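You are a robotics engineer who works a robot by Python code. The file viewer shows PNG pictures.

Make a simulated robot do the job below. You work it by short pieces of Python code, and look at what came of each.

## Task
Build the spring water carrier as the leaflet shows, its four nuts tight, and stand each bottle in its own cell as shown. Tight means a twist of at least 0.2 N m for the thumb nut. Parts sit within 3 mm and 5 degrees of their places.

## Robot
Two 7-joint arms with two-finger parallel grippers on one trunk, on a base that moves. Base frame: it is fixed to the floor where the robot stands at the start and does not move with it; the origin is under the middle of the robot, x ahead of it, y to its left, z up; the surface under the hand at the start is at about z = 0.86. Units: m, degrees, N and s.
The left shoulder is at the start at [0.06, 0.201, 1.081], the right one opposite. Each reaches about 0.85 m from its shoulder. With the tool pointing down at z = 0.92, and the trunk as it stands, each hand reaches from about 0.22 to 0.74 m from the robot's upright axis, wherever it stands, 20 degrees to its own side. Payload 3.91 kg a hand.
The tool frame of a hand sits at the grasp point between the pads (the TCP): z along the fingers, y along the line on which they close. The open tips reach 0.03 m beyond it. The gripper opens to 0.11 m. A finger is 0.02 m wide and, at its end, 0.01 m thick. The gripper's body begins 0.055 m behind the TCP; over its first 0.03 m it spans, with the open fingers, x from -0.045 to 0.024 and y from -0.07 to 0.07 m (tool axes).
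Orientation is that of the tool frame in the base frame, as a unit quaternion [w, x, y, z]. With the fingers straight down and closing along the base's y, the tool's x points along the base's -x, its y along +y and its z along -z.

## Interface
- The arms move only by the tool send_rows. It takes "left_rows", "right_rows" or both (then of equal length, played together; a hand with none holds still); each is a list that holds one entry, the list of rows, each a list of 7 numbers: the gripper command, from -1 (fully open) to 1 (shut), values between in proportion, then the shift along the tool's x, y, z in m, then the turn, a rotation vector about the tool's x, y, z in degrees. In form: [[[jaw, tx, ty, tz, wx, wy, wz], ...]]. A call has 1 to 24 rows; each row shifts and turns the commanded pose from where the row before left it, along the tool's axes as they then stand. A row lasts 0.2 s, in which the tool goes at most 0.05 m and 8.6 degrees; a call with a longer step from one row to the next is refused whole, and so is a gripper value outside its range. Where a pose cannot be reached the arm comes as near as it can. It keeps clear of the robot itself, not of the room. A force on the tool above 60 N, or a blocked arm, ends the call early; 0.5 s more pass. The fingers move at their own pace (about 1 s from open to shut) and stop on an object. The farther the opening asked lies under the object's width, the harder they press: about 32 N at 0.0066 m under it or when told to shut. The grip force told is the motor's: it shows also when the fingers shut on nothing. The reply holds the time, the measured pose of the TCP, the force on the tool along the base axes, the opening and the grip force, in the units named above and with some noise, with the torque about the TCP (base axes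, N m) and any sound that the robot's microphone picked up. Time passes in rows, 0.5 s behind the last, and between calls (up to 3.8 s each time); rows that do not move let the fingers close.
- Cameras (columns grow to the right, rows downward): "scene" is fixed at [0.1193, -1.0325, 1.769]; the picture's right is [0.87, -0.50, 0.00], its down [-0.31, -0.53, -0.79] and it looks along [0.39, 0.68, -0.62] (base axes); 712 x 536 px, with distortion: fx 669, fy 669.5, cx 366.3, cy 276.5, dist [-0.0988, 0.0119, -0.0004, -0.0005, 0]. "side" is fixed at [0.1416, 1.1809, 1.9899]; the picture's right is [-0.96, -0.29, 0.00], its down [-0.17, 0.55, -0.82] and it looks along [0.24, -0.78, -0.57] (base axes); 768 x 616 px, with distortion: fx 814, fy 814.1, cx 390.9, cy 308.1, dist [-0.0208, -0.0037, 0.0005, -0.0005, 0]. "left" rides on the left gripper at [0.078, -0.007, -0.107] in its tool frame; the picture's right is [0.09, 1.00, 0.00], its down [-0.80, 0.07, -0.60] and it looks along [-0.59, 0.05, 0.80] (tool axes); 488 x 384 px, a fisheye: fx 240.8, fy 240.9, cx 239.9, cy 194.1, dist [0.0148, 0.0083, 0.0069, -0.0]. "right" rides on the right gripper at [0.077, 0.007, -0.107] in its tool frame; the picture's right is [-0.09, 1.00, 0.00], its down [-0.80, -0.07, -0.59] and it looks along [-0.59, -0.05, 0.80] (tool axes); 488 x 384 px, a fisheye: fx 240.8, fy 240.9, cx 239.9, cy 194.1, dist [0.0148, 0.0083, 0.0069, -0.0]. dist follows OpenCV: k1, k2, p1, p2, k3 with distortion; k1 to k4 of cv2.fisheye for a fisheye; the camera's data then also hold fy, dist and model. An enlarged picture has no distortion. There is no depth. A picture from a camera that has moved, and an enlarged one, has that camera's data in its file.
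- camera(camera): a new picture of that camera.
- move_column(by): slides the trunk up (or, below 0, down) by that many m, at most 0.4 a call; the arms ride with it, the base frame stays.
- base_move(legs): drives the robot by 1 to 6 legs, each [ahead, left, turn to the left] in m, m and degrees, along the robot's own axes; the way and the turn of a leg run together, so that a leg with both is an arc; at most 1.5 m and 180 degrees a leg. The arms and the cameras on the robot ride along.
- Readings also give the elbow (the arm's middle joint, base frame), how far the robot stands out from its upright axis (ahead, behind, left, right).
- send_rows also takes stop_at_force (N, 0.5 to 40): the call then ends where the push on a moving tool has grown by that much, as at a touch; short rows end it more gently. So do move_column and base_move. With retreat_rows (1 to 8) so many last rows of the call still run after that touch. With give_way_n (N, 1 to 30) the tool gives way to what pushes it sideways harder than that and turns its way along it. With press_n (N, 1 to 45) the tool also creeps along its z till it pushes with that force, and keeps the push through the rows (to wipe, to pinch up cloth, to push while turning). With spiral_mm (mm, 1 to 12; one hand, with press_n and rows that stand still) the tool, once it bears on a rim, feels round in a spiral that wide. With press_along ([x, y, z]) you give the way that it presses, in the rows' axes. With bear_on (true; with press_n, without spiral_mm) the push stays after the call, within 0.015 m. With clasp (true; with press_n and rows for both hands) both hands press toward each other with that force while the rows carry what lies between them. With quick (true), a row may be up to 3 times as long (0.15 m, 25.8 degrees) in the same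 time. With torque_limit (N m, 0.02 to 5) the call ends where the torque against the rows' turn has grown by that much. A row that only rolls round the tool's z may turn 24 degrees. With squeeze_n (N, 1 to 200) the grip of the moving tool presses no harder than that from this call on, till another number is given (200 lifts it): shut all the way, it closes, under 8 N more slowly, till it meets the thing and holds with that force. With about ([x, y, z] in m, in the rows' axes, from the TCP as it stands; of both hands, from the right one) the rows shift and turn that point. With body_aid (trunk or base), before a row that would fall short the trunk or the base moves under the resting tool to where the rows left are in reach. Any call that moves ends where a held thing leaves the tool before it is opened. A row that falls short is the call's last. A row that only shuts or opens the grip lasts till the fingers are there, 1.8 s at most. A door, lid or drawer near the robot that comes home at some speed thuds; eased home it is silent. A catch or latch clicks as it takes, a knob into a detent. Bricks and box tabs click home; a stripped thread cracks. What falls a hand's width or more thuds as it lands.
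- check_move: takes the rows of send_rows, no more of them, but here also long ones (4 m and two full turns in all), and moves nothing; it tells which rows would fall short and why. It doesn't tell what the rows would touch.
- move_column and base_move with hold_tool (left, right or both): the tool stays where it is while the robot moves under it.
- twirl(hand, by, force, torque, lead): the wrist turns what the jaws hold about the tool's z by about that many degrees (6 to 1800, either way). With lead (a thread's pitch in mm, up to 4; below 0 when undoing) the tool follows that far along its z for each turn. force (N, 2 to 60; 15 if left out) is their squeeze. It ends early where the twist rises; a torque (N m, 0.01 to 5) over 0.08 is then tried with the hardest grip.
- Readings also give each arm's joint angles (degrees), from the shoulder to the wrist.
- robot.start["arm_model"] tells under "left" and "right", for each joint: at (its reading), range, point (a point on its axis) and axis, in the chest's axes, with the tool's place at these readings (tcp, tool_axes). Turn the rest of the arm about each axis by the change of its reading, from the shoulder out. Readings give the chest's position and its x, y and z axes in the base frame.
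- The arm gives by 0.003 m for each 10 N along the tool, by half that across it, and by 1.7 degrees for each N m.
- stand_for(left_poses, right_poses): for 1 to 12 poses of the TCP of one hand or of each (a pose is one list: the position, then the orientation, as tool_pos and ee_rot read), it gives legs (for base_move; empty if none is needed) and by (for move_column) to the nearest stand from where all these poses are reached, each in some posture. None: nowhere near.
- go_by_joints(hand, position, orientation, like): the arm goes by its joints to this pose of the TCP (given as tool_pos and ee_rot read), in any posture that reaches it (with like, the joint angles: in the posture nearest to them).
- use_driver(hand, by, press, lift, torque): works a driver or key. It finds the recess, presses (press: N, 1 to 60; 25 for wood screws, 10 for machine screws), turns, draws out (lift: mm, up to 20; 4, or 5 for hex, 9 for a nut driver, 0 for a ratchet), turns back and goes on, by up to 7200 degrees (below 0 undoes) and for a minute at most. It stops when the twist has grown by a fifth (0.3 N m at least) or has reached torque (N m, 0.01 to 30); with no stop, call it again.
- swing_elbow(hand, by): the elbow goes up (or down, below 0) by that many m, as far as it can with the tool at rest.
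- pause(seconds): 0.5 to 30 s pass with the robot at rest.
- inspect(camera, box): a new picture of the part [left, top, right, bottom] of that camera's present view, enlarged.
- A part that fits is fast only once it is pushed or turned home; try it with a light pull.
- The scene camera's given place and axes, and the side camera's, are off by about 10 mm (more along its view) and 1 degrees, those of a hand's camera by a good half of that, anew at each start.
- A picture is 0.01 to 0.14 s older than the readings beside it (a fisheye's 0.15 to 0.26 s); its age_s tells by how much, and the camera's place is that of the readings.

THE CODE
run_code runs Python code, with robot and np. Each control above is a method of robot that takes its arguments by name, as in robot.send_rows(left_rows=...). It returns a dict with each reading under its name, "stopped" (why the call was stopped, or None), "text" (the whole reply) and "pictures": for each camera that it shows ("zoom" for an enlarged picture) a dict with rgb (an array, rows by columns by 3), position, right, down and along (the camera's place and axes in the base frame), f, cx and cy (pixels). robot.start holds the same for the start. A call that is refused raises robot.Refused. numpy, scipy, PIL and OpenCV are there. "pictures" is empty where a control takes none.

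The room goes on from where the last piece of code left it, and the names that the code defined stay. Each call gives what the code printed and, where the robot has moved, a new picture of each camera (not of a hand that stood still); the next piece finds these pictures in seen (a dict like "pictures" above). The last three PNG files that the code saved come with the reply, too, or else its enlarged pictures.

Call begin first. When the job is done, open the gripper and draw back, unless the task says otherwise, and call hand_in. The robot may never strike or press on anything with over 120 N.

Request:
begin()

```text
The code runs in /workdir/runs/start0.
time: 0.0
left_tool_pos: [0.4269, 0.3187, 1.161]
left_ee_rot: [0.0, 0.0, 1.0, -0.001]
left_ft_force: [0.1, -0.1, -0.1]
left_ft_torque: [0.01, -0.02, 0.02]
left_gripper_width: 0.1099
left_finger_force: 0.0
left_joint angles: [1.0, 9.4, -1.0, 85.0, -19.9, 85.2, -0.4]
left_elbow: [0.1164, 0.3154, 1.3955]
right_tool_pos: [0.3703, -0.4487, 1.1307]
right_ee_rot: [0.0, 0.0, 1.0, 0.0]
right_ft_force: [0.6, 0.5, -0.3]
right_ft_torque: [0.02, -0.02, 0.01]
right_gripper_width: 0.1101
right_finger_force: 0.1
right_joint angles: [2.0, 5.5, -25.3, 87.3, -15.7, 78.8, -25.2]
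right_elbow: [0.0915, -0.3157, 1.4001]
trunk travel left (down, up): [-0.525, 0.065]
robot x, y, heading: [-0.0007, 0.0046, 0.0]
stands out: [0.473, 0.287, 0.389, 0.518]
chest position: [0.001, -0.0019, 1.0807]
chest axes: [[1.0, 0.0, -0.0013], [0.0, 1.0, 0.0002], [0.0013, -0.0002, 1.0]]
at 0 s; pictures: scene, right, left, side
```

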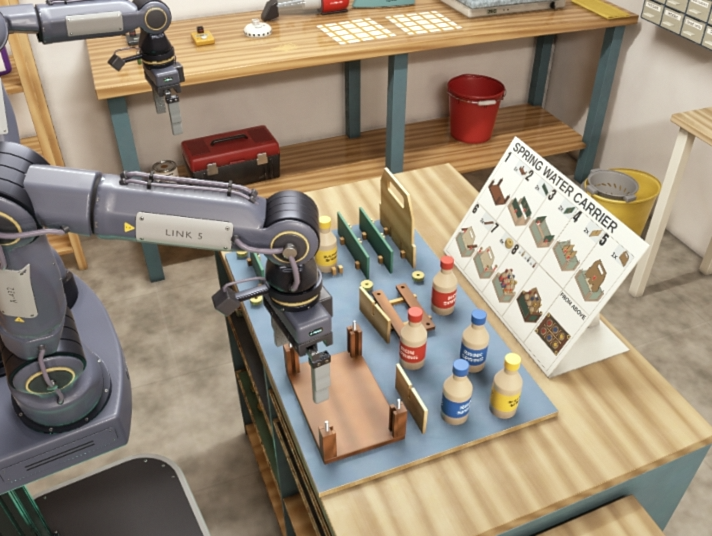

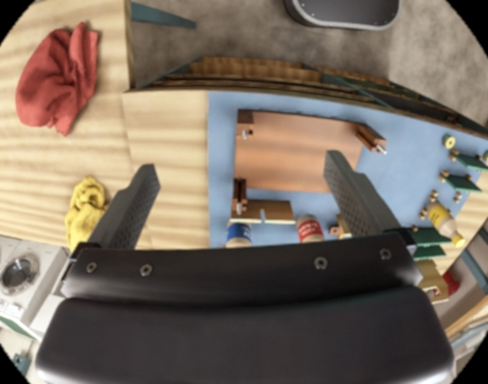

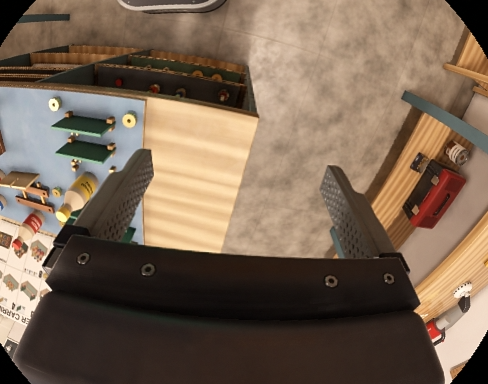

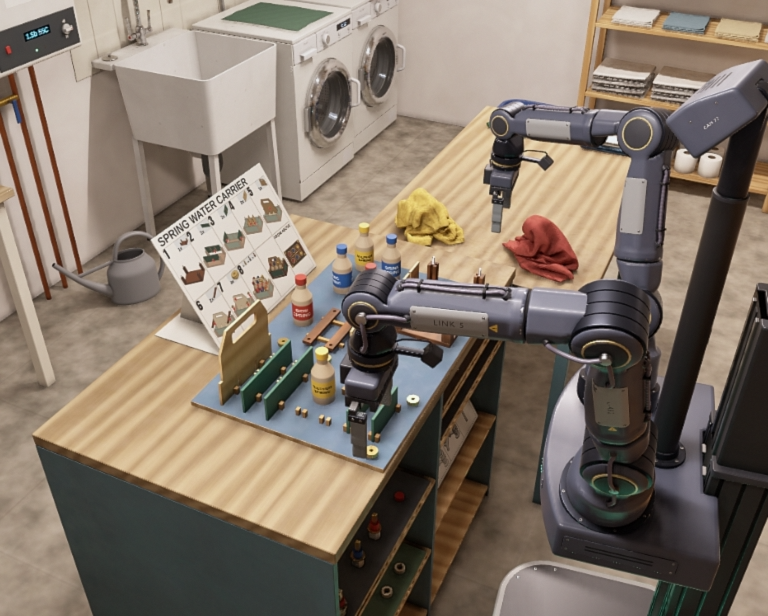

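```python
from PIL import Image
import cv2, os
def save(p,name,scale=1):
    im=Image.fromarray(p['rgb'] if isinstance(p,dict) else p)
    if scale!=1: im=im.resize((int(im.width*scale),int(im.height*scale)),Image.LANCZOS)
    im.save(name)
r=robot.inspect(camera='scene',box=[440,130,660,380]); save(r['pictures']['zoom'],'a.png'); print(r['text']); print({k:v for k,v in r['pictures']['zoom'].items() if k!='rgb'}, r['pictures']['zoom']['rgb'].shape)
r=robot.inspect(camera='side',box=[145,155,325,345]); save(r['pictures']['zoom'],'b.png')
print(robot.start.keys()); print(robot.start['arm_model'])
```

```text
2.11 times; it has an f, cx and cy of its own
{'position': array([ 0.1193, -1.0325,  1.769 ]), 'right': array([ 0.8661, -0.4999,  0.    ]), 'down': array([-0.3086, -0.5346, -0.7868]), 'along': array([ 0.3933,  0.6814, -0.6172]), 'f': 1408.9, 'cx': -39.0, 'cy': 315.8, 'age_s': 0.098} (539, 712, 3)
dict_keys(['stopped', 'text', 'time', 'left_tool_pos', 'left_ee_rot', 'left_ft_force', 'left_ft_torque', 'left_gripper_width', 'left_finger_force', 'left_joint angles', 'left_elbow', 'right_tool_pos', 'right_ee_rot', 'right_ft_force', 'right_ft_torque', 'right_gripper_width', 'right_finger_force', 'right_joint angles', 'right_elbow', 'trunk travel left (down, up)', 'robot x, y, heading', 'stands out', 'chest position', 'chest axes', 'pictures', 'arm_model'])
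{'left': {'at': [1.0, 9.37, -1.04, 85.01, -19.95, 85.17, -0.41], 'range': [[-129.0, 129.0], [-84.0, 118.0], [-147.0, 147.0], [2.0, 152.0], [-164.0, 164.0], [-115.0, 115.0], [-172.0, 172.0]], 'point': [[0.0588, 0.1464, -0.1509], [0.0586, 0.2016, 0.0003], [0.0749, 0.2362, 0.0942], [0.1132, 0.317, 0.3133], [0.2127, 0.3177, 0.305], [0.4241, 0.3192, 0.2875], [0.4242, 0.3192, 0.2175]], 'axis': [[-0.0013, 0.3431, 0.9393], [-0.0169, 0.9392, -0.3431], [-0.1616, -0.3412, -0.926], [-0.0348, 0.9397, -0.3402], [-0.9966, -0.0071, 0.0825], [-0.0071, 1.0, -0.0002], [-0.0016, 0.0002, 1.0]], 'slides': [False, False, False, False, False, False, False], 'tcp': [0.4244, 0.3191, 0.0825], 'tool_axes': [[-1.0, 0.0001, -0.0016], [0.0001, 1.0, -0.0002], [0.0016, -0.0002, -1.0]]}, 'right': {'at': [2.04, 5.51, -25.32, 87.28, -15.72, 78.76, -25.18], 'range': [[-129.0, 129.0], [-84.0, 118.0], [-147.0, 147.0], [2.0, 152.0], [-164.0, 164.0], [-115.0, 115.0], [-172.0, 172.0]], 'point': [[0.0588, -0.146, -0.1509], [0.0586, -0.2012, 0.0003], [0.0681, -0.2361, 0.0951], [0.0905, -0.3176, 0.3161], [0.1792, -0.3593, 0.2968], [0.3675, -0.4479, 0.2558], [0.3676, -0.4479, 0.1858]], 'axis': [[0.0013, 0.3427, -0.9395], [0.0352, 0.9388, 0.3425], [0.0946, -0.3443, 0.9341], [0.4573, 0.8484, 0.2664], [0.8878, -0.4178, -0.1932], [0.426, 0.9047, 0.0007], [0.0019, -0.0001, -1.0]], 'slides': [False, False, False, False, False, False, False], 'tcp': [0.3679, -0.448, 0.0508], 'tool_axes': [[-1.0, 0.0006, -0.0019], [0.0006, 1.0, -0.0001], [0.0019, -0.0001, -1.0]]}}
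at 0 s; pictures: a.png, b.png
```

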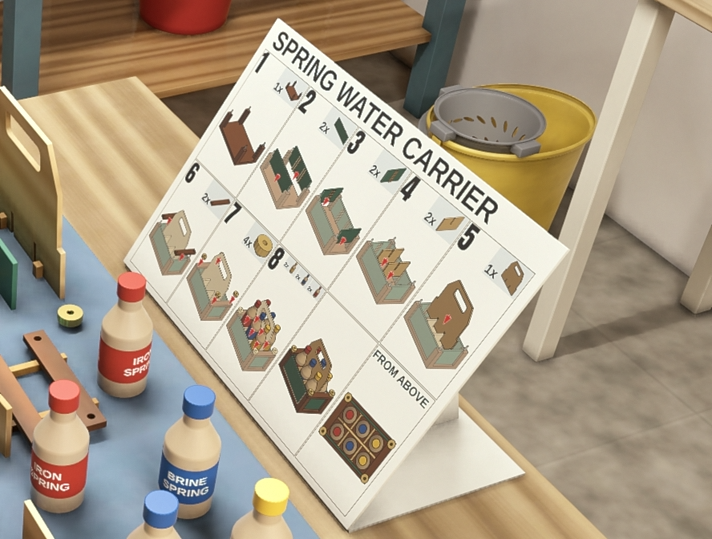

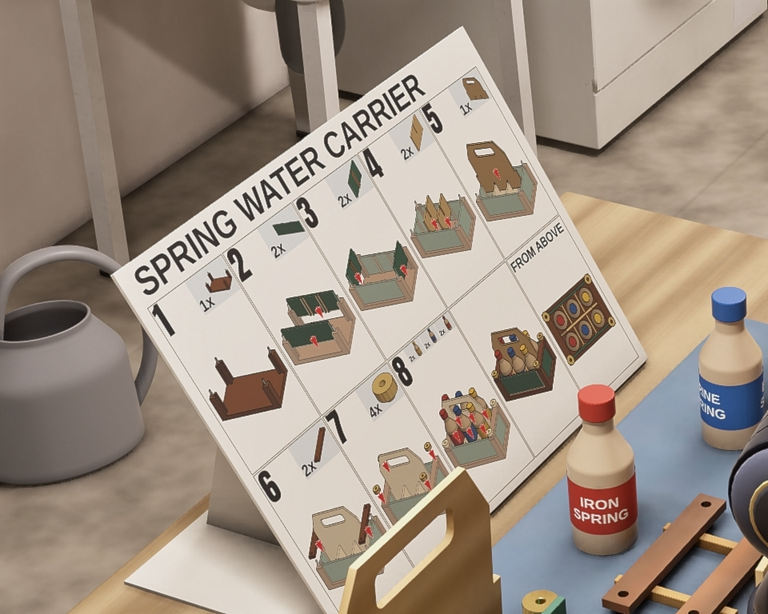

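```python
def zoom(cam,box,name=None,scale=1):
    r=robot.inspect(camera=cam,box=[int(b) for b in box]); p=r['pictures']['zoom']
    if name: save(p,name,scale)
    return p
a=zoom('side',[165,215,245,295],'a.png',1.5)
b=zoom('side',[205,175,295,260],'b.png',1.5)
c=zoom('side',[230,220,320,300],'c.png',1.5)
```

```text
at 0 s; pictures: a.png, b.png, c.png
```

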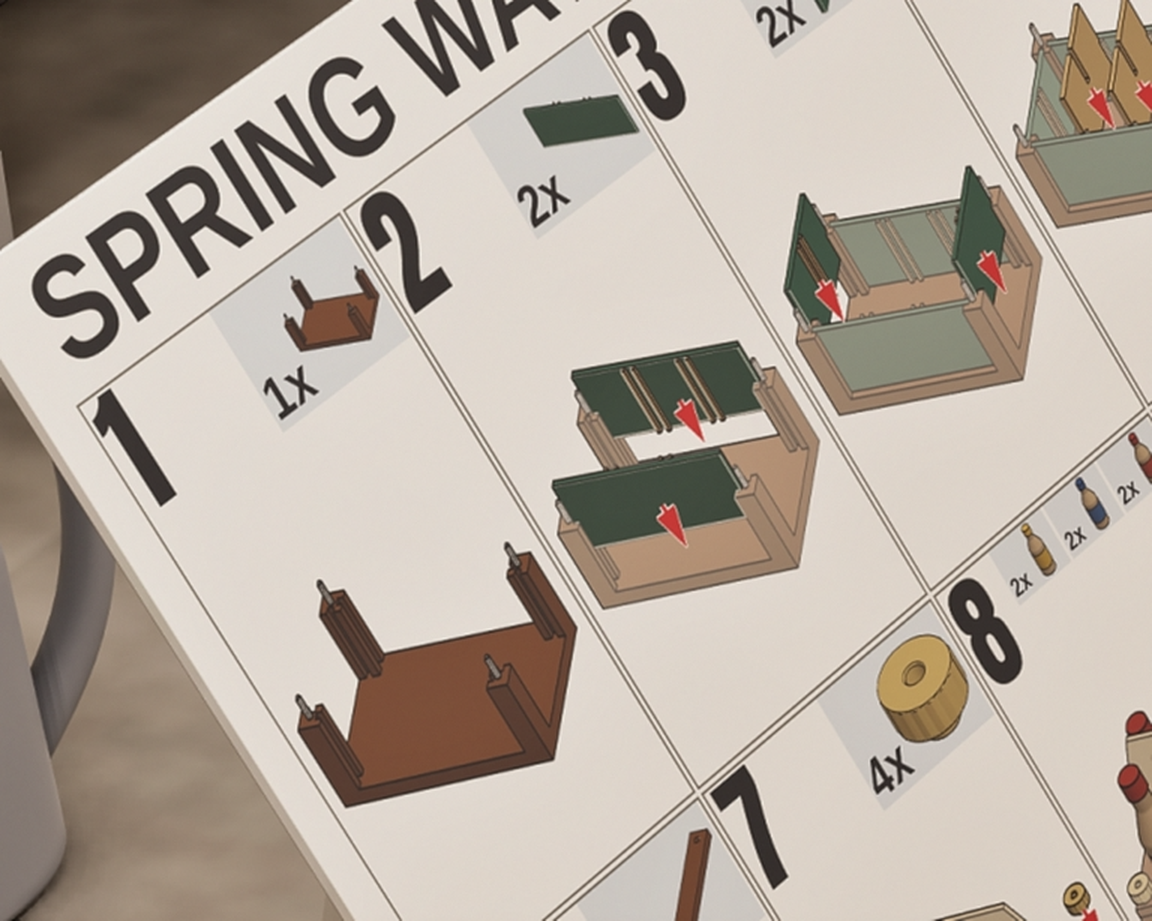

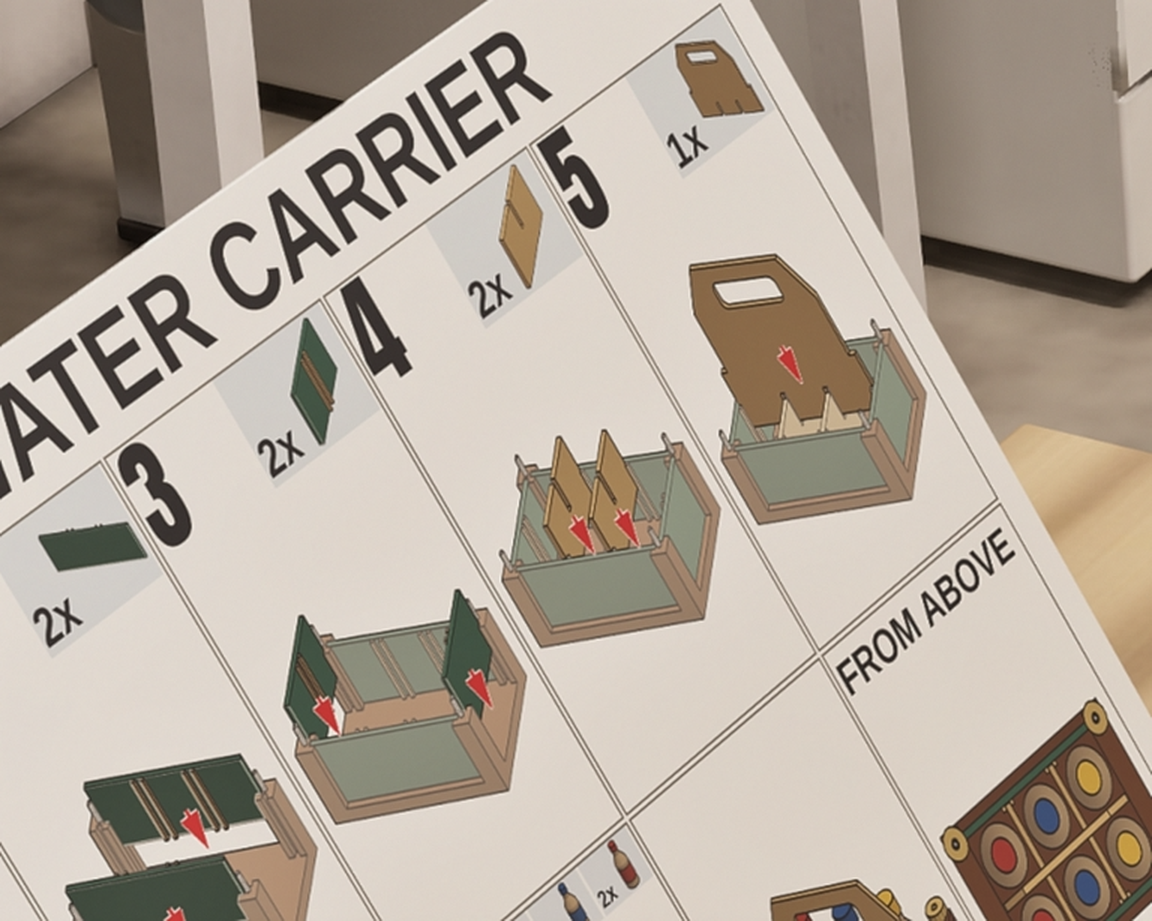

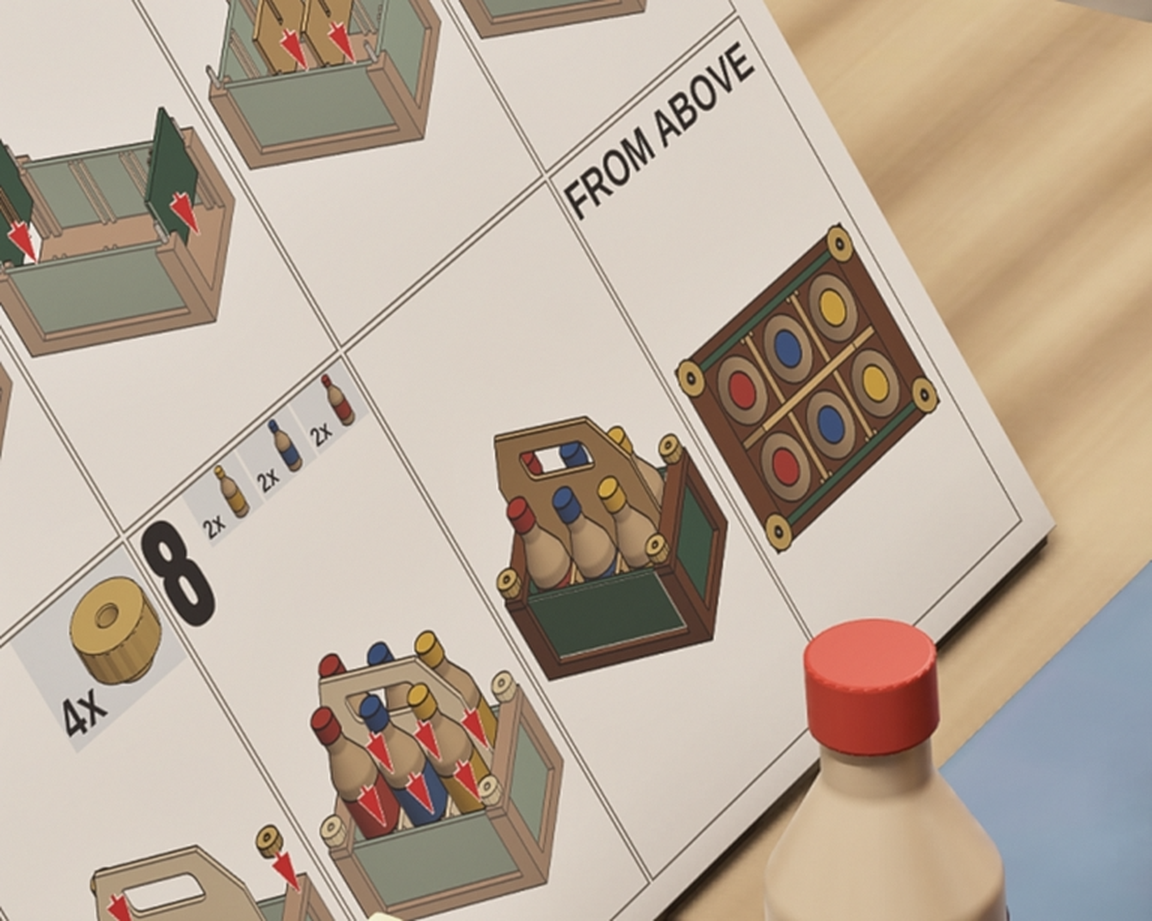

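```python
a=zoom('scene',[450,200,530,290],'a.png',1.6)
b=zoom('scene',[220,160,460,340],'b.png',1.6)
c=zoom('scene',[270,290,530,480],'c.png',1.6)
```

```text
at 0 s; pictures: a.png, b.png, c.png
```

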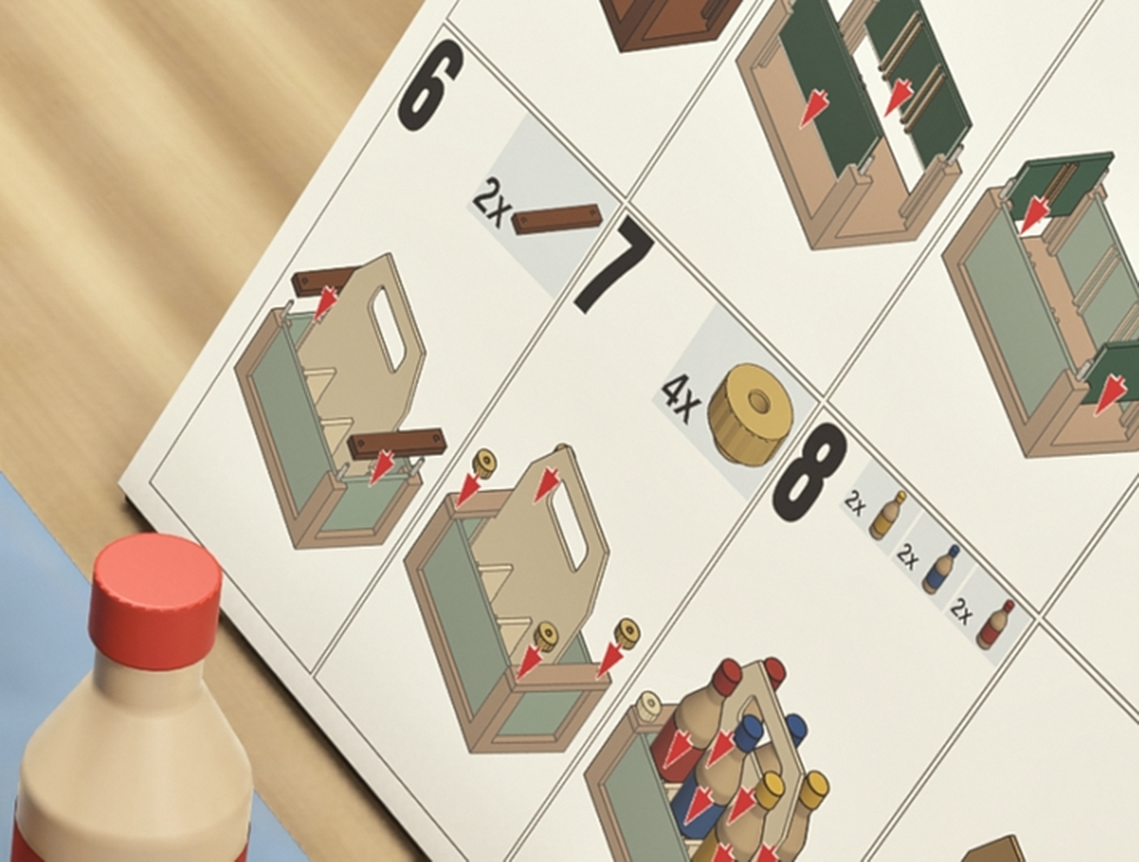

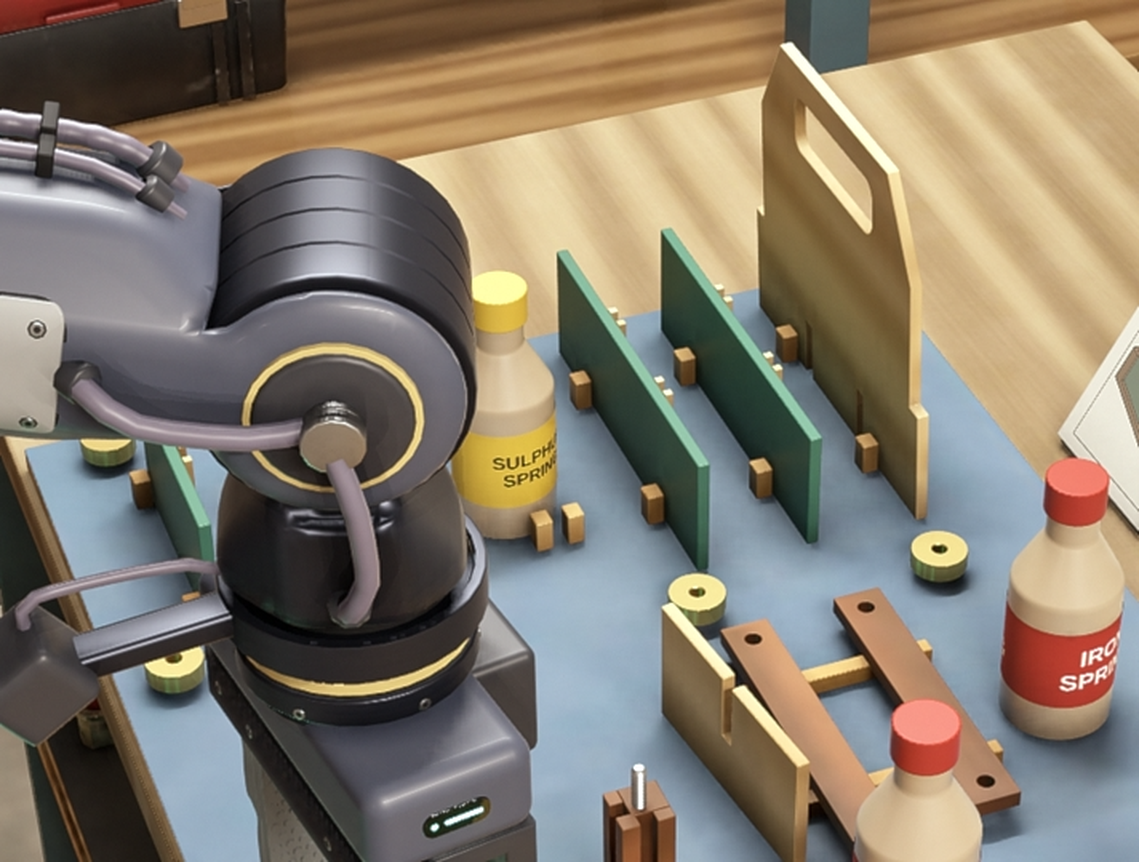

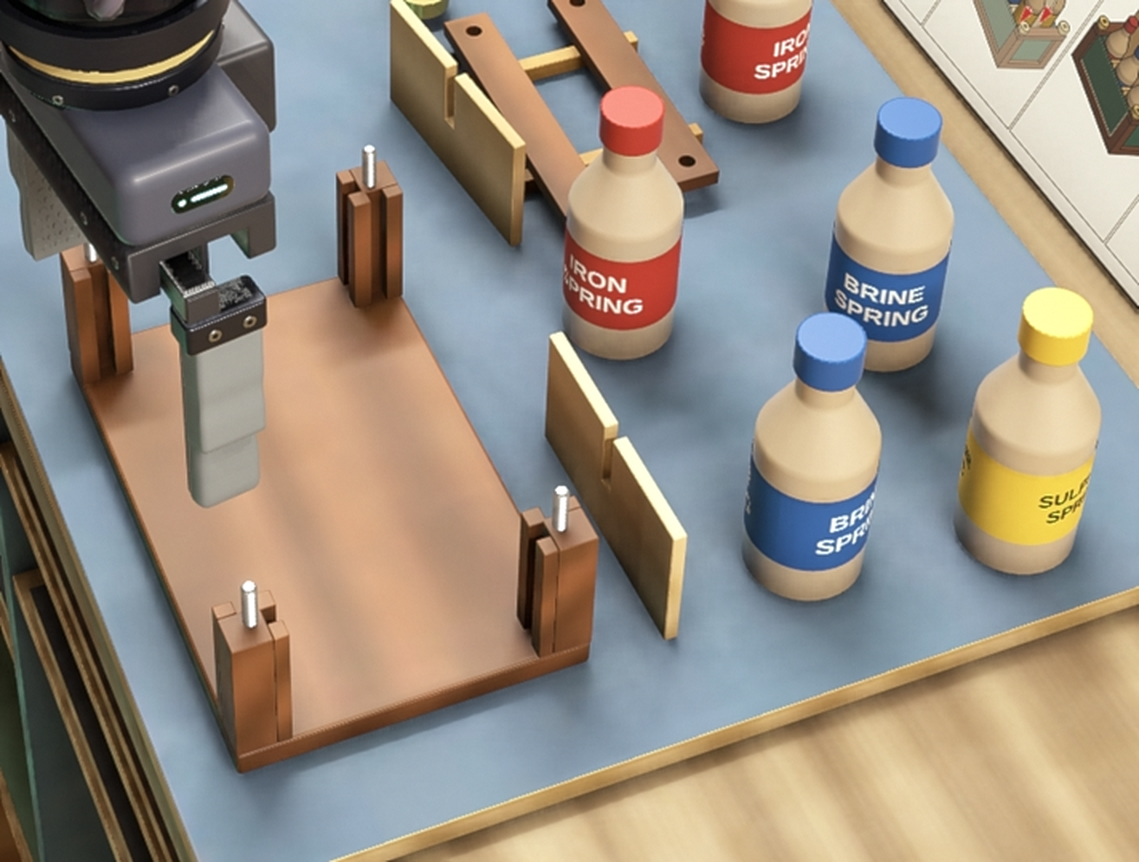

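```python
a=zoom('side',[190,290,350,440],'a.png',1.5)
b=zoom('side',[290,340,440,470],'b.png',1.5)
c=zoom('side',[280,215,500,355],'c.png',1.5)
```

```text
at 0 s; pictures: a.png, b.png, c.png
```

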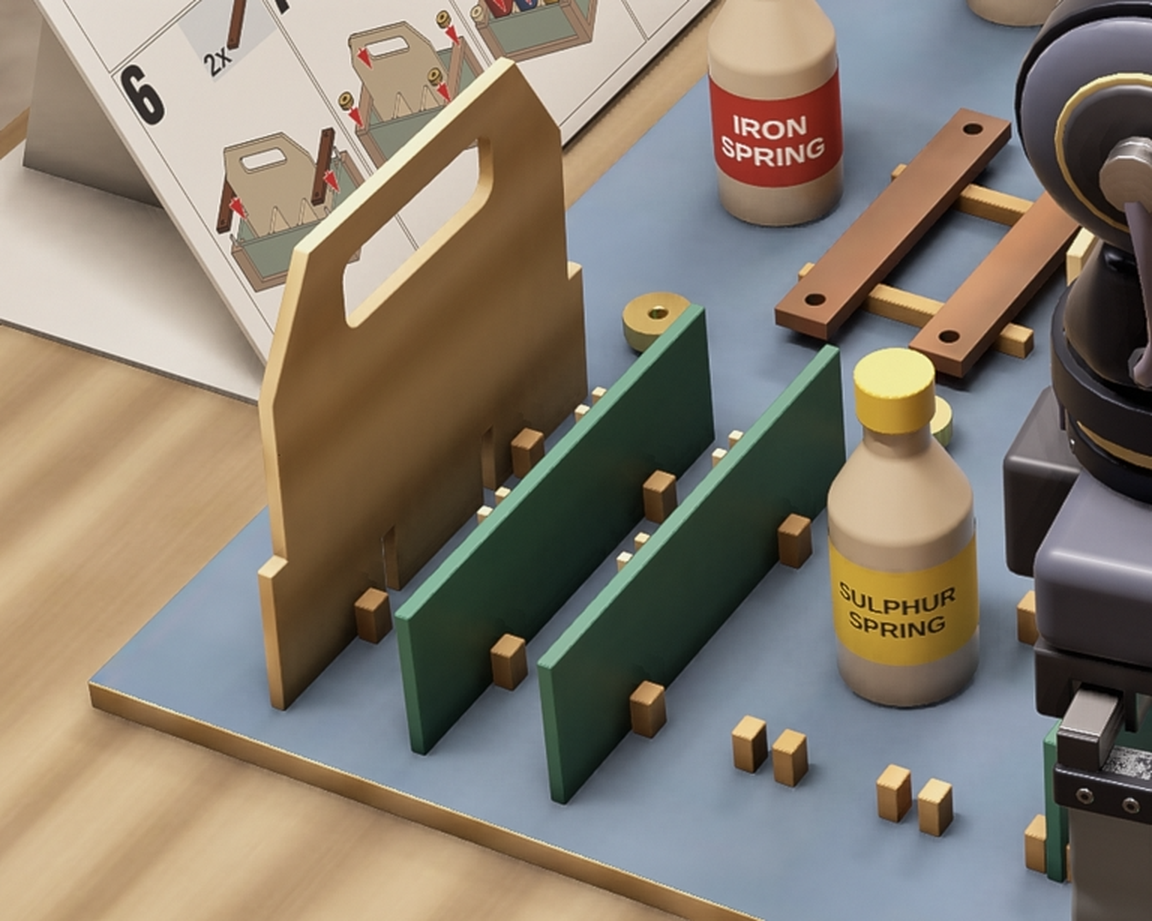

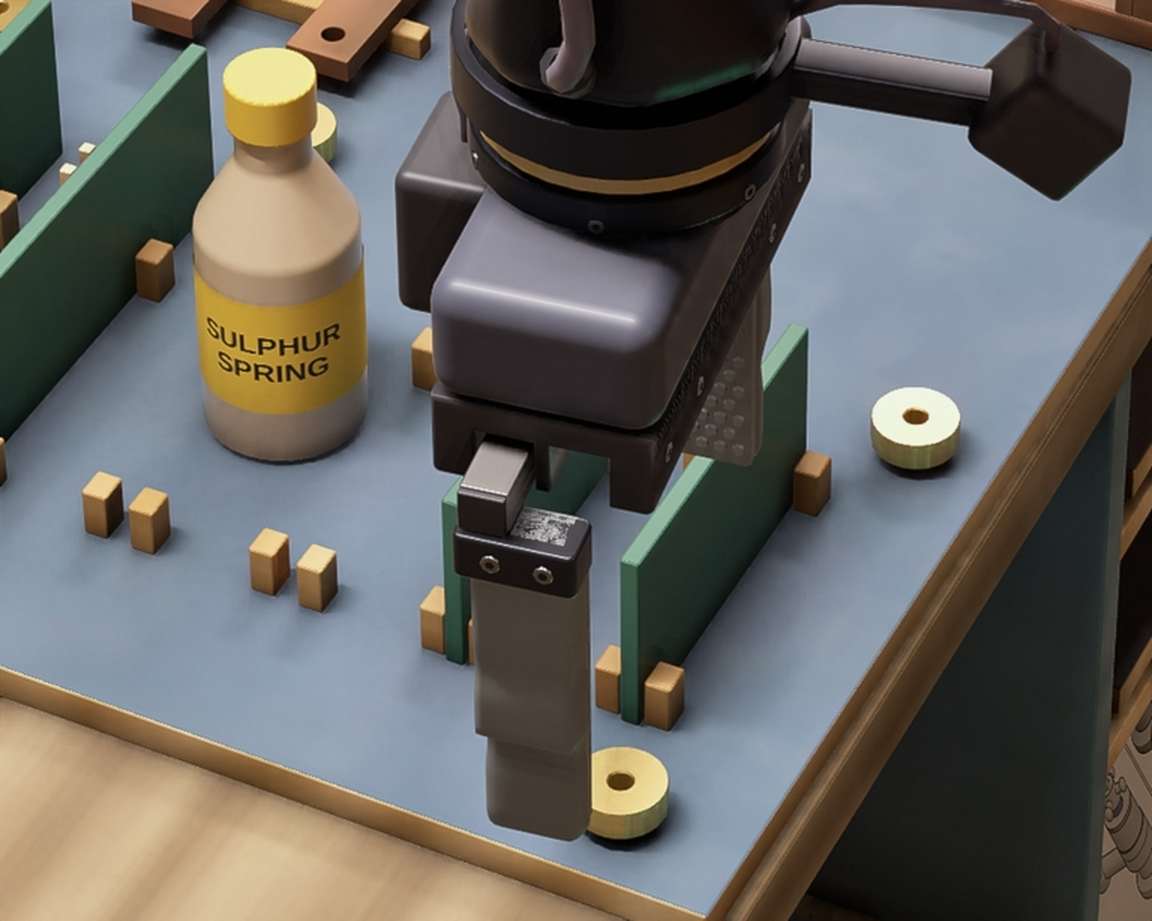

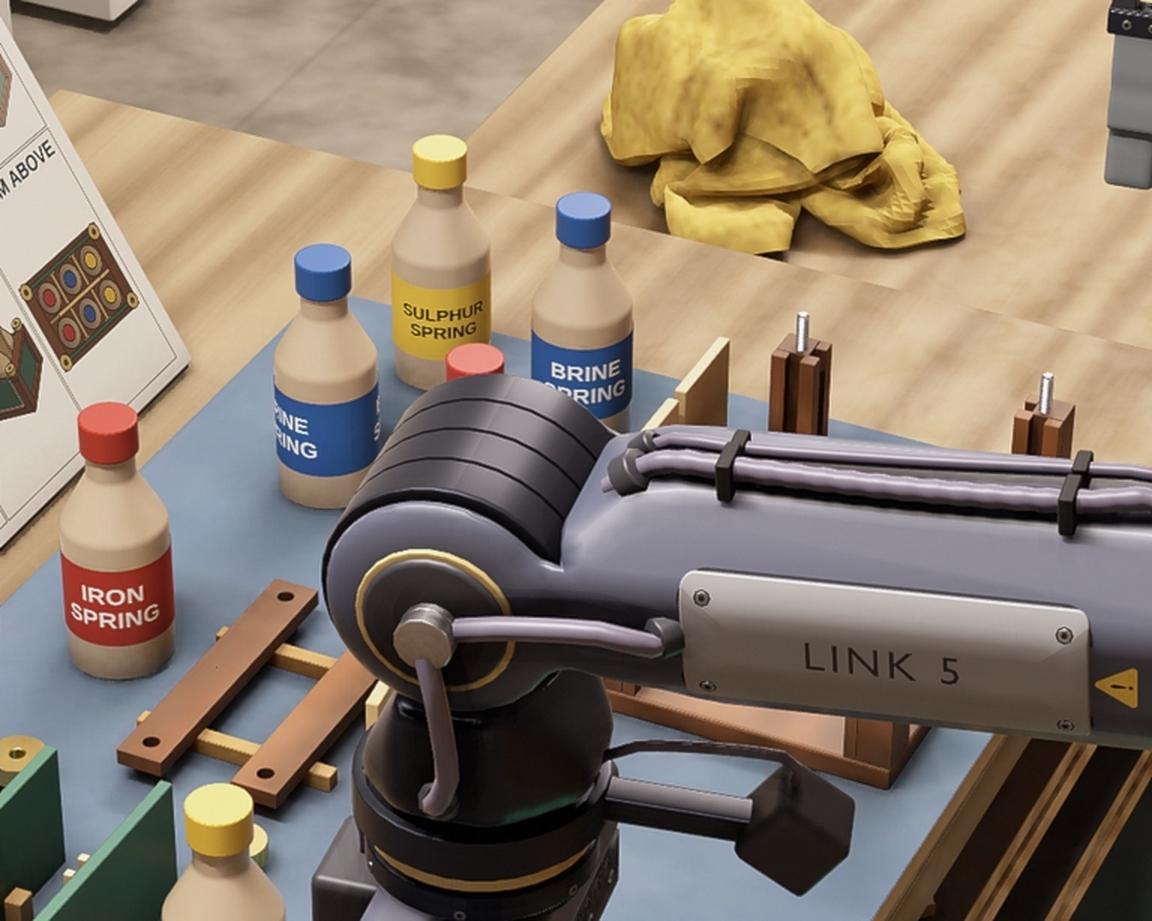

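```python
lib = r'''
import numpy as np, cv2, pickle
from PIL import Image, ImageDraw
from scipy.spatial.transform import Rotation as Rot
from scipy.optimize import least_squares
np.set_printoptions(precision=4,suppress=True,linewidth=160)
def q2R(q): return Rot.from_quat([q[1],q[2],q[3],q[0]]).as_matrix()
def R2q(R):
    q=Rot.from_matrix(R).as_quat(); return [float(q[3]),float(q[0]),float(q[1]),float(q[2])]
def Rz(d): return Rot.from_euler('z',d,degrees=True).as_matrix()
def Ry(d): return Rot.from_euler('y',d,degrees=True).as_matrix()
def Rx(d): return Rot.from_euler('x',d,degrees=True).as_matrix()
DOWN=np.array([[-1.,0,0],[0,1,0],[0,0,-1]])
def Rdown(yaw=0,tilt=0):
    # yaw about base z; tilt about tool y
    return Rz(yaw)@DOWN@Ry(tilt)
def camR(p): return np.array([p['right'],p['down'],p['along']]).T
def rawproj(p,Xc):
    Xc=np.atleast_2d(Xc); f=p['f']; fy=p.get('fy',f); d=p.get('dist')
    if d is None:
        return np.c_[Xc[:,0]/Xc[:,2]*f+p['cx'],Xc[:,1]/Xc[:,2]*fy+p['cy']]
    if len(d)==4:
        r=np.hypot(Xc[:,0],Xc[:,1]); th=np.arctan2(r,Xc[:,2])
        td=th*(1+d[0]*th**2+d[1]*th**4+d[2]*th**6+d[3]*th**8); s=td/np.maximum(r,1e-12)
        return np.c_[Xc[:,0]*s*f+p['cx'],Xc[:,1]*s*fy+p['cy']]
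    x=Xc[:,0]/Xc[:,2]; y=Xc[:,1]/Xc[:,2]; r2=x*x+y*y; k=1+d[0]*r2+d[1]*r2**2+d[4]*r2**3
    xd=x*k+2*d[2]*x*y+d[3]*(r2+2*x*x); yd=y*k+d[2]*(r2+2*y*y)+2*d[3]*x*y
    return np.c_[xd*f+p['cx'],yd*fy+p['cy']]
def rawray(p,uv):
    f=p['f']; fy=p.get('fy',f); d=p.get('dist')
    x=(uv[0]-p['cx'])/f; y=(uv[1]-p['cy'])/fy
    if d is None: v=np.array([x,y,1.])
    elif len(d)==4:
        td=np.hypot(x,y); th=td
        for i in range(20): th=td/(1+d[0]*th**2+d[1]*th**4+d[2]*th**6+d[3]*th**8)
        v=np.array([x/td*np.sin(th),y/td*np.sin(th),np.cos(th)])
    else:
        K=np.array([[f,0,p['cx']],[0,fy,p['cy']],[0,0,1.]])
        u=cv2.undistortPoints(np.array([[uv]],float),K,np.array(d,float))[0,0]; v=np.array([u[0],u[1],1.])
    return v/np.linalg.norm(v)
'''
open('lib.py','w').write(lib); exec(lib)
S=robot.start
print({k:v for k,v in S.items() if k not in('pictures','arm_model','text')})
for c,p in S['pictures'].items(): print(c,{k:v for k,v in p.items() if k!='rgb'})
def onz0(p,uv,z):
    d=camR(p)@rawray(p,uv); o=np.array(p['position']); return o+d*(z-o[2])/d[2]
sc=S['pictures']['scene']; sd=S['pictures']['side']
for n,uv in dict(mat_nr=(320,492),mat_fr=(557,412),base_nr=(325,463),base_fr=(405,437),base_fl=(362,355),div1=(424,432),div2=(389,343),handle_r=(416,268),long2_r=(392,273),long1_r=(369,279)).items(): print(n,onz0(sc,uv,0.87))
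for n,uv in dict(mat_fl=(192,403),mat_nl=(383,469),handle_l=(222,404),long2_l=(245,411),long1_l=(268,419),nut1=(372,453),nut2=(413,401)).items(): print(n,onz0(sd,uv,0.87))
```

```text
{'stopped': None, 'time': 0.0, 'left_tool_pos': [0.4269, 0.3187, 1.161], 'left_ee_rot': [0.0, 0.0, 1.0, -0.001], 'left_ft_force': [0.1, -0.1, -0.1], 'left_ft_torque': [0.01, -0.02, 0.02], 'left_gripper_width': 0.1099, 'left_finger_force': 0.0, 'left_joint angles': [1.0, 9.4, -1.0, 85.0, -19.9, 85.2, -0.4], 'left_elbow': [0.1164, 0.3154, 1.3955], 'right_tool_pos': [0.3703, -0.4487, 1.1307], 'right_ee_rot': [0.0, 0.0, 1.0, 0.0], 'right_ft_force': [0.6, 0.5, -0.3], 'right_ft_torque': [0.02, -0.02, 0.01], 'right_gripper_width': 0.1101, 'right_finger_force': 0.1, 'right_joint angles': [2.0, 5.5, -25.3, 87.3, -15.7, 78.8, -25.2], 'right_elbow': [0.0915, -0.3157, 1.4001], 'trunk travel left (down, up)': [-0.525, 0.065], 'robot x, y, heading': [-0.0007, 0.0046, 0.0], 'stands out': [0.473, 0.287, 0.389, 0.518], 'chest position': [0.001, -0.0019, 1.0807], 'chest axes': [[1.0, 0.0, -0.0013], [0.0, 1.0, 0.0002], [0.0013, -0.0002, 1.0]]}
scene {'position': array([ 0.1193, -1.0325,  1.769 ]), 'right': array([ 0.8661, -0.4999,  0.    ]), 'down': array([-0.3086, -0.5346, -0.7868]), 'along': array([ 0.3933,  0.6814, -0.6172]), 'f': 669.0, 'cx': 366.3, 'cy': 276.5, 'fy': 669.5, 'dist': array([-0.0988,  0.0119, -0.0004, -0.0005,  0.    ]), 'model': 'radial', 'age_s': 0.098}
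right {'position': array([ 0.2943, -0.4415,  1.2375]), 'right': array([0.0894, 0.996 , 0.0003]), 'down': array([ 0.8011, -0.0721,  0.5942]), 'along': array([ 0.5918, -0.0528, -0.8044]), 'f': 240.8, 'cx': 239.9, 'cy': 194.1, 'fy': 240.9, 'dist': array([ 0.0148,  0.0083,  0.0069, -0.    ]), 'model': 'fisheye', 'age_s': 0.189}
left {'position': array([0.3499, 0.3117, 1.2686]), 'right': array([-0.0871,  0.9962,  0.0002]), 'down': array([0.8015, 0.0701, 0.5939]), 'along': array([ 0.5915,  0.052 , -0.8046]), 'f': 240.8, 'cx': 239.9, 'cy': 194.1, 'fy': 240.9, 'dist': array([ 0.0148,  0.0083,  0.0069, -0.    ]), 'model': 'fisheye', 'age_s': 0.205}
side {'position': array([0.1416, 1.1809, 1.9899]), 'right': array([-0.9555, -0.295 ,  0.    ]), 'down': array([-0.1687,  0.5466, -0.8202]), 'along': array([ 0.2419, -0.7837, -0.572 ]), 'f': 814.0, 'cx': 390.9, 'cy': 308.1, 'fy': 814.1, 'dist': array([-0.0208, -0.0037,  0.0005, -0.0005,  0.    ]), 'model': 'radial', 'age_s': 0.038}
mat_nr [ 0.3584 -0.4742  0.87  ]
mat_fr [ 0.7892 -0.5389  0.87  ]
base_nr [ 0.3904 -0.4294  0.87  ]
base_fr [ 0.5307 -0.4496  0.87  ]
base_fl [ 0.5646 -0.2447  0.87  ]
div1 [ 0.5641 -0.4568  0.87  ]
div2 [ 0.6261 -0.2423  0.87  ]
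handle_r [ 0.8027 -0.0686  0.87  ]
long2_r [ 0.7472 -0.0574  0.87  ]
long1_r [ 0.6929 -0.0505  0.87  ]
mat_fl [0.9063 0.0944 0.87  ]
mat_nl [0.4738 0.1547 0.87  ]
handle_l [0.8457 0.0789 0.87  ]
long2_l [0.7912 0.0843 0.87  ]
long1_l [0.7365 0.0923 0.87  ]
nut1 [0.5066 0.1211 0.87  ]
nut2 [ 0.4725 -0.0462  0.87  ]
at 0 s; pictures: none, as the robot has not moved
```

```python
for z in (0.2,0.25,0.3,0.35):
    print(z,onz0(sc,(200,520),z),onz0(sc,(180,472),z),onz0(S['pictures']['right'],(345,29),z),onz0(S['pictures']['left'],(172,12),z),onz0(sd,(496,610),z))
print('bench top edge',onz0(sc,(330,535),0.86),onz0(sc,(220,255),0.86),onz0(sd,(335,558),0.86))
def P(p,yaw): return list(map(float,p))+R2q(Rdown(yaw))
print(robot.stand_for(right_poses=[P((0.825,0.005,1.02),81.5),P((0.825,0.005,1.15),81.5),P((0.77,0.01,0.94),81.5),P((0.48,-0.34,0.95),81.5),P((0.48,-0.34,1.15),81.5)])['text'])
print(robot.stand_for(left_poses=[P((0.825,0.005,1.02),-98.5),P((0.825,0.005,1.15),-98.5),P((0.77,0.01,0.94),-98.5),P((0.48,-0.34,0.95),-98.5),P((0.48,-0.34,1.15),-98.5)])['text'])
print(robot.stand_for(left_poses=[P((0.825,0.005,1.02),81.5),P((0.825,0.005,1.15),81.5),P((0.77,0.01,0.94),81.5),P((0.48,-0.34,0.95),81.5),P((0.48,-0.34,1.15),81.5)])['text'])
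print(robot.stand_for(right_poses=[P((0.825,0.005,1.02),-98.5),P((0.825,0.005,1.15),-98.5),P((0.77,0.01,0.94),-98.5),P((0.48,-0.34,0.95),-98.5),P((0.48,-0.34,1.15),-98.5)])['text'])
a=zoom('left',[20,60,170,240],'a.png',2)
b=zoom('right',[210,90,400,240],'b.png',2)
print({k:v for k,v in a.items() if k!='rgb'},a['rgb'].shape)
```

```text
0.2 [0.2217 0.0198 0.2   ] [0.2236 0.1923 0.2   ] [ 0.2508 -0.0004  0.2   ] [0.2382 0.0235 0.2   ] [ 0.2545 -0.0817  0.2   ]
0.25 [ 0.2184 -0.0137  0.25  ] [0.2203 0.1532 0.25  ] [ 0.2529 -0.0217  0.25  ] [0.2434 0.0369 0.25  ] [ 0.2514 -0.0464  0.25  ]
0.3 [ 0.2151 -0.0473  0.3   ] [0.217  0.1142 0.3   ] [ 0.255 -0.043  0.3  ] [0.2486 0.0504 0.3   ] [ 0.2482 -0.0111  0.3   ]
0.35 [ 0.2119 -0.0808  0.35  ] [0.2137 0.0752 0.35  ] [ 0.2571 -0.0642  0.35  ] [0.2539 0.0639 0.35  ] [0.2451 0.0241 0.35  ]
bench top edge [ 0.3398 -0.5423  0.86  ] [0.4464 0.2092 0.86  ] [0.4922 0.3647 0.86  ]
legs: [[0.15, 0.15, 0.0], [0.0, 0.0, 60.0]]
by: 0.0
legs: [[0.15, 0.15, 0.0], [0.0, 0.0, -90.0]]
by: 0.0
legs: [[0.15, 0.15, 0.0], [0.0, 0.0, -90.0]]
by: 0.0
legs: [[0.15, 0.15, 0.0], [0.0, 0.0, 60.0]]
by: 0.0
{'position': array([0.3499, 0.3117, 1.2686]), 'right': array([-0.0871,  0.9962,  0.0002]), 'down': array([0.8015, 0.0701, 0.5939]), 'along': array([ 0.5915,  0.052 , -0.8046]), 'f': 428.1, 'cx': 616.0, 'cy': 374.6, 'age_s': 0.205} (488, 488, 3)
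at 0 s; pictures: scene, side, a.png, b.png
```

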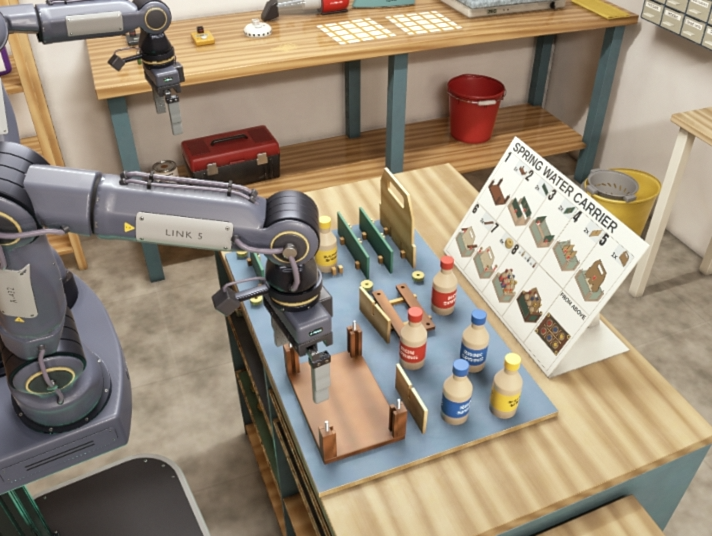

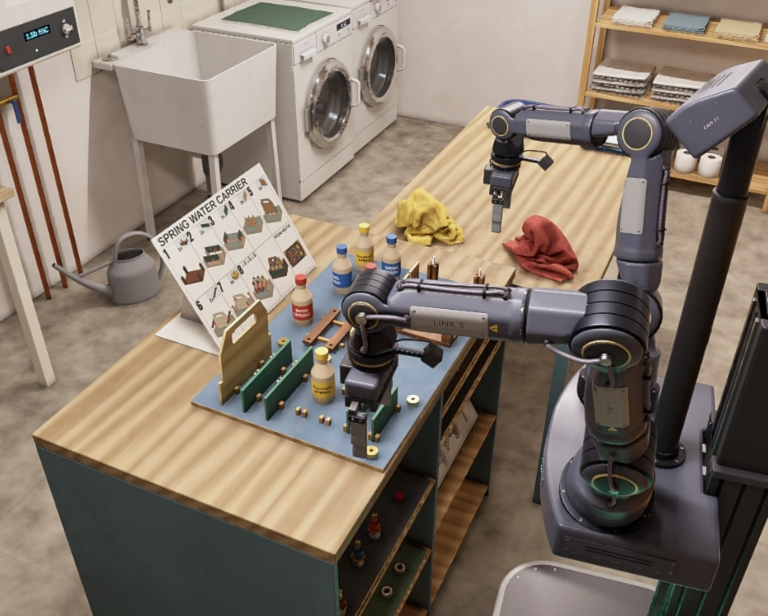

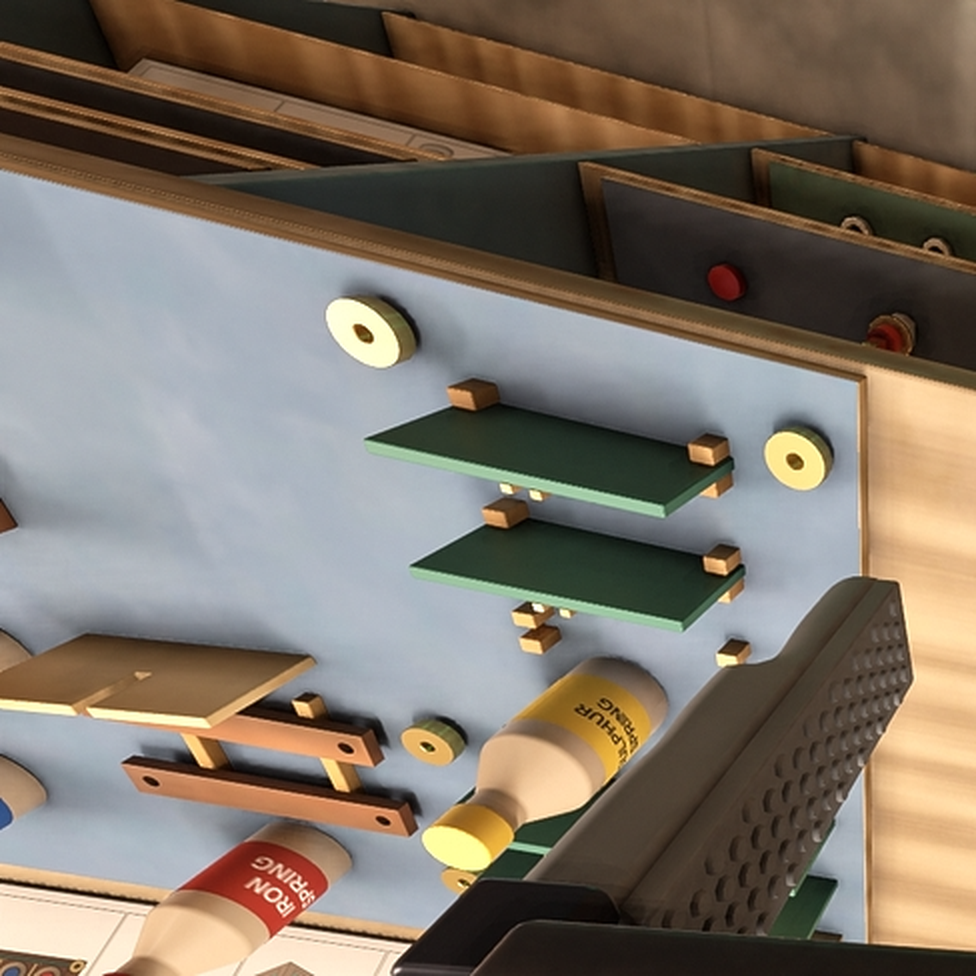

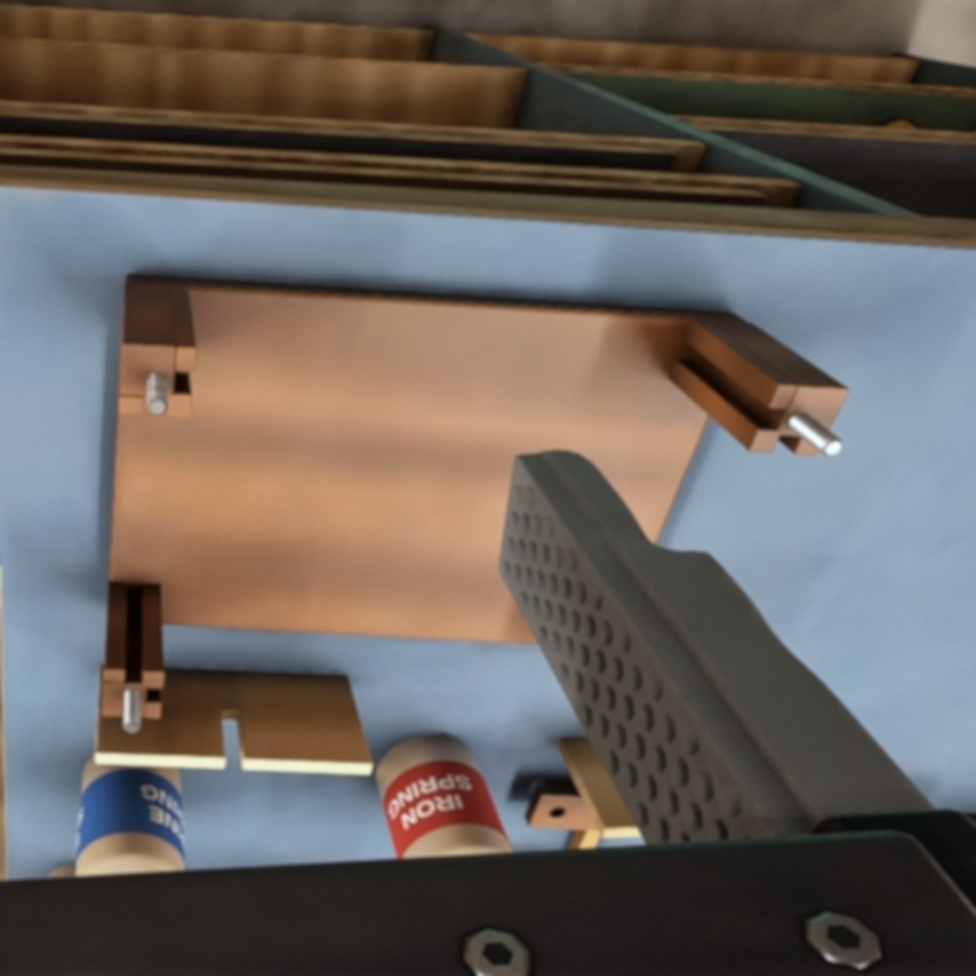

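```python
lib2 = r'''
ST={}
def upd(r):
    for k,v in r.items():
        if k not in('pictures',): ST[k]=v
    return r
def pose(h): return np.array(ST[h+'_tool_pos'],float), q2R(np.array(ST[h+'_ee_rot'],float))
def brief(h=None):
    for k in ([h] if h else ['left','right']):
        p,R=pose(k); e=Rot.from_matrix(R@DOWN.T).as_euler('xyz',degrees=True)
        print(k,'p',p,'rpy',e.round(2),'F',ST[k+'_ft_force'],'T',ST[k+'_ft_torque'],'w',ST[k+'_gripper_width'],'gf',ST[k+'_finger_force'],'stop',ST.get('stopped'))
'''
open('lib2.py','w').write(lib2); exec(lib2)
r=upd(robot.base_move(legs=[[0,0,-8.5],[0.09,-0.04,0]])); print(r['text'])
```

```text
time: 2.1
left_tool_pos: [0.5535, 0.1983, 1.1624]
left_ee_rot: [-0.002, 0.074, 0.997, 0.0]
left_ft_force: [-0.1, 0.9, -0.4]
left_ft_torque: [0.01, 0.0, 0.02]
left_gripper_width: 0.1099
left_finger_force: 0.0
left_joint angles: [1.0, 9.5, -1.1, 84.9, -20.0, 85.2, -0.4]
left_elbow: [0.2448, 0.2435, 1.3948]
right_tool_pos: [0.3851, -0.5517, 1.1301]
right_ee_rot: [-0.001, 0.075, 0.997, 0.001]
right_ft_force: [-0.2, -0.2, 0.2]
right_ft_torque: [0.0, -0.03, -0.01]
right_gripper_width: 0.1101
right_finger_force: 0.0
right_joint angles: [2.0, 5.6, -25.3, 87.1, -15.7, 78.9, -25.1]
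right_elbow: [0.1274, -0.3782, 1.3972]
trunk travel left (down, up): [-0.525, 0.065]
robot x, y, heading: [0.0854, -0.055, -8.5]
stands out: [0.474, 0.287, 0.389, 0.518]
chest position: [0.0845, -0.0532, 1.08]
chest axes: [[0.989, -0.1482, -0.0019], [0.1482, 0.989, 0.0003], [0.0018, -0.0006, 1.0]]
at 2 s; pictures: scene, right, left, side
```

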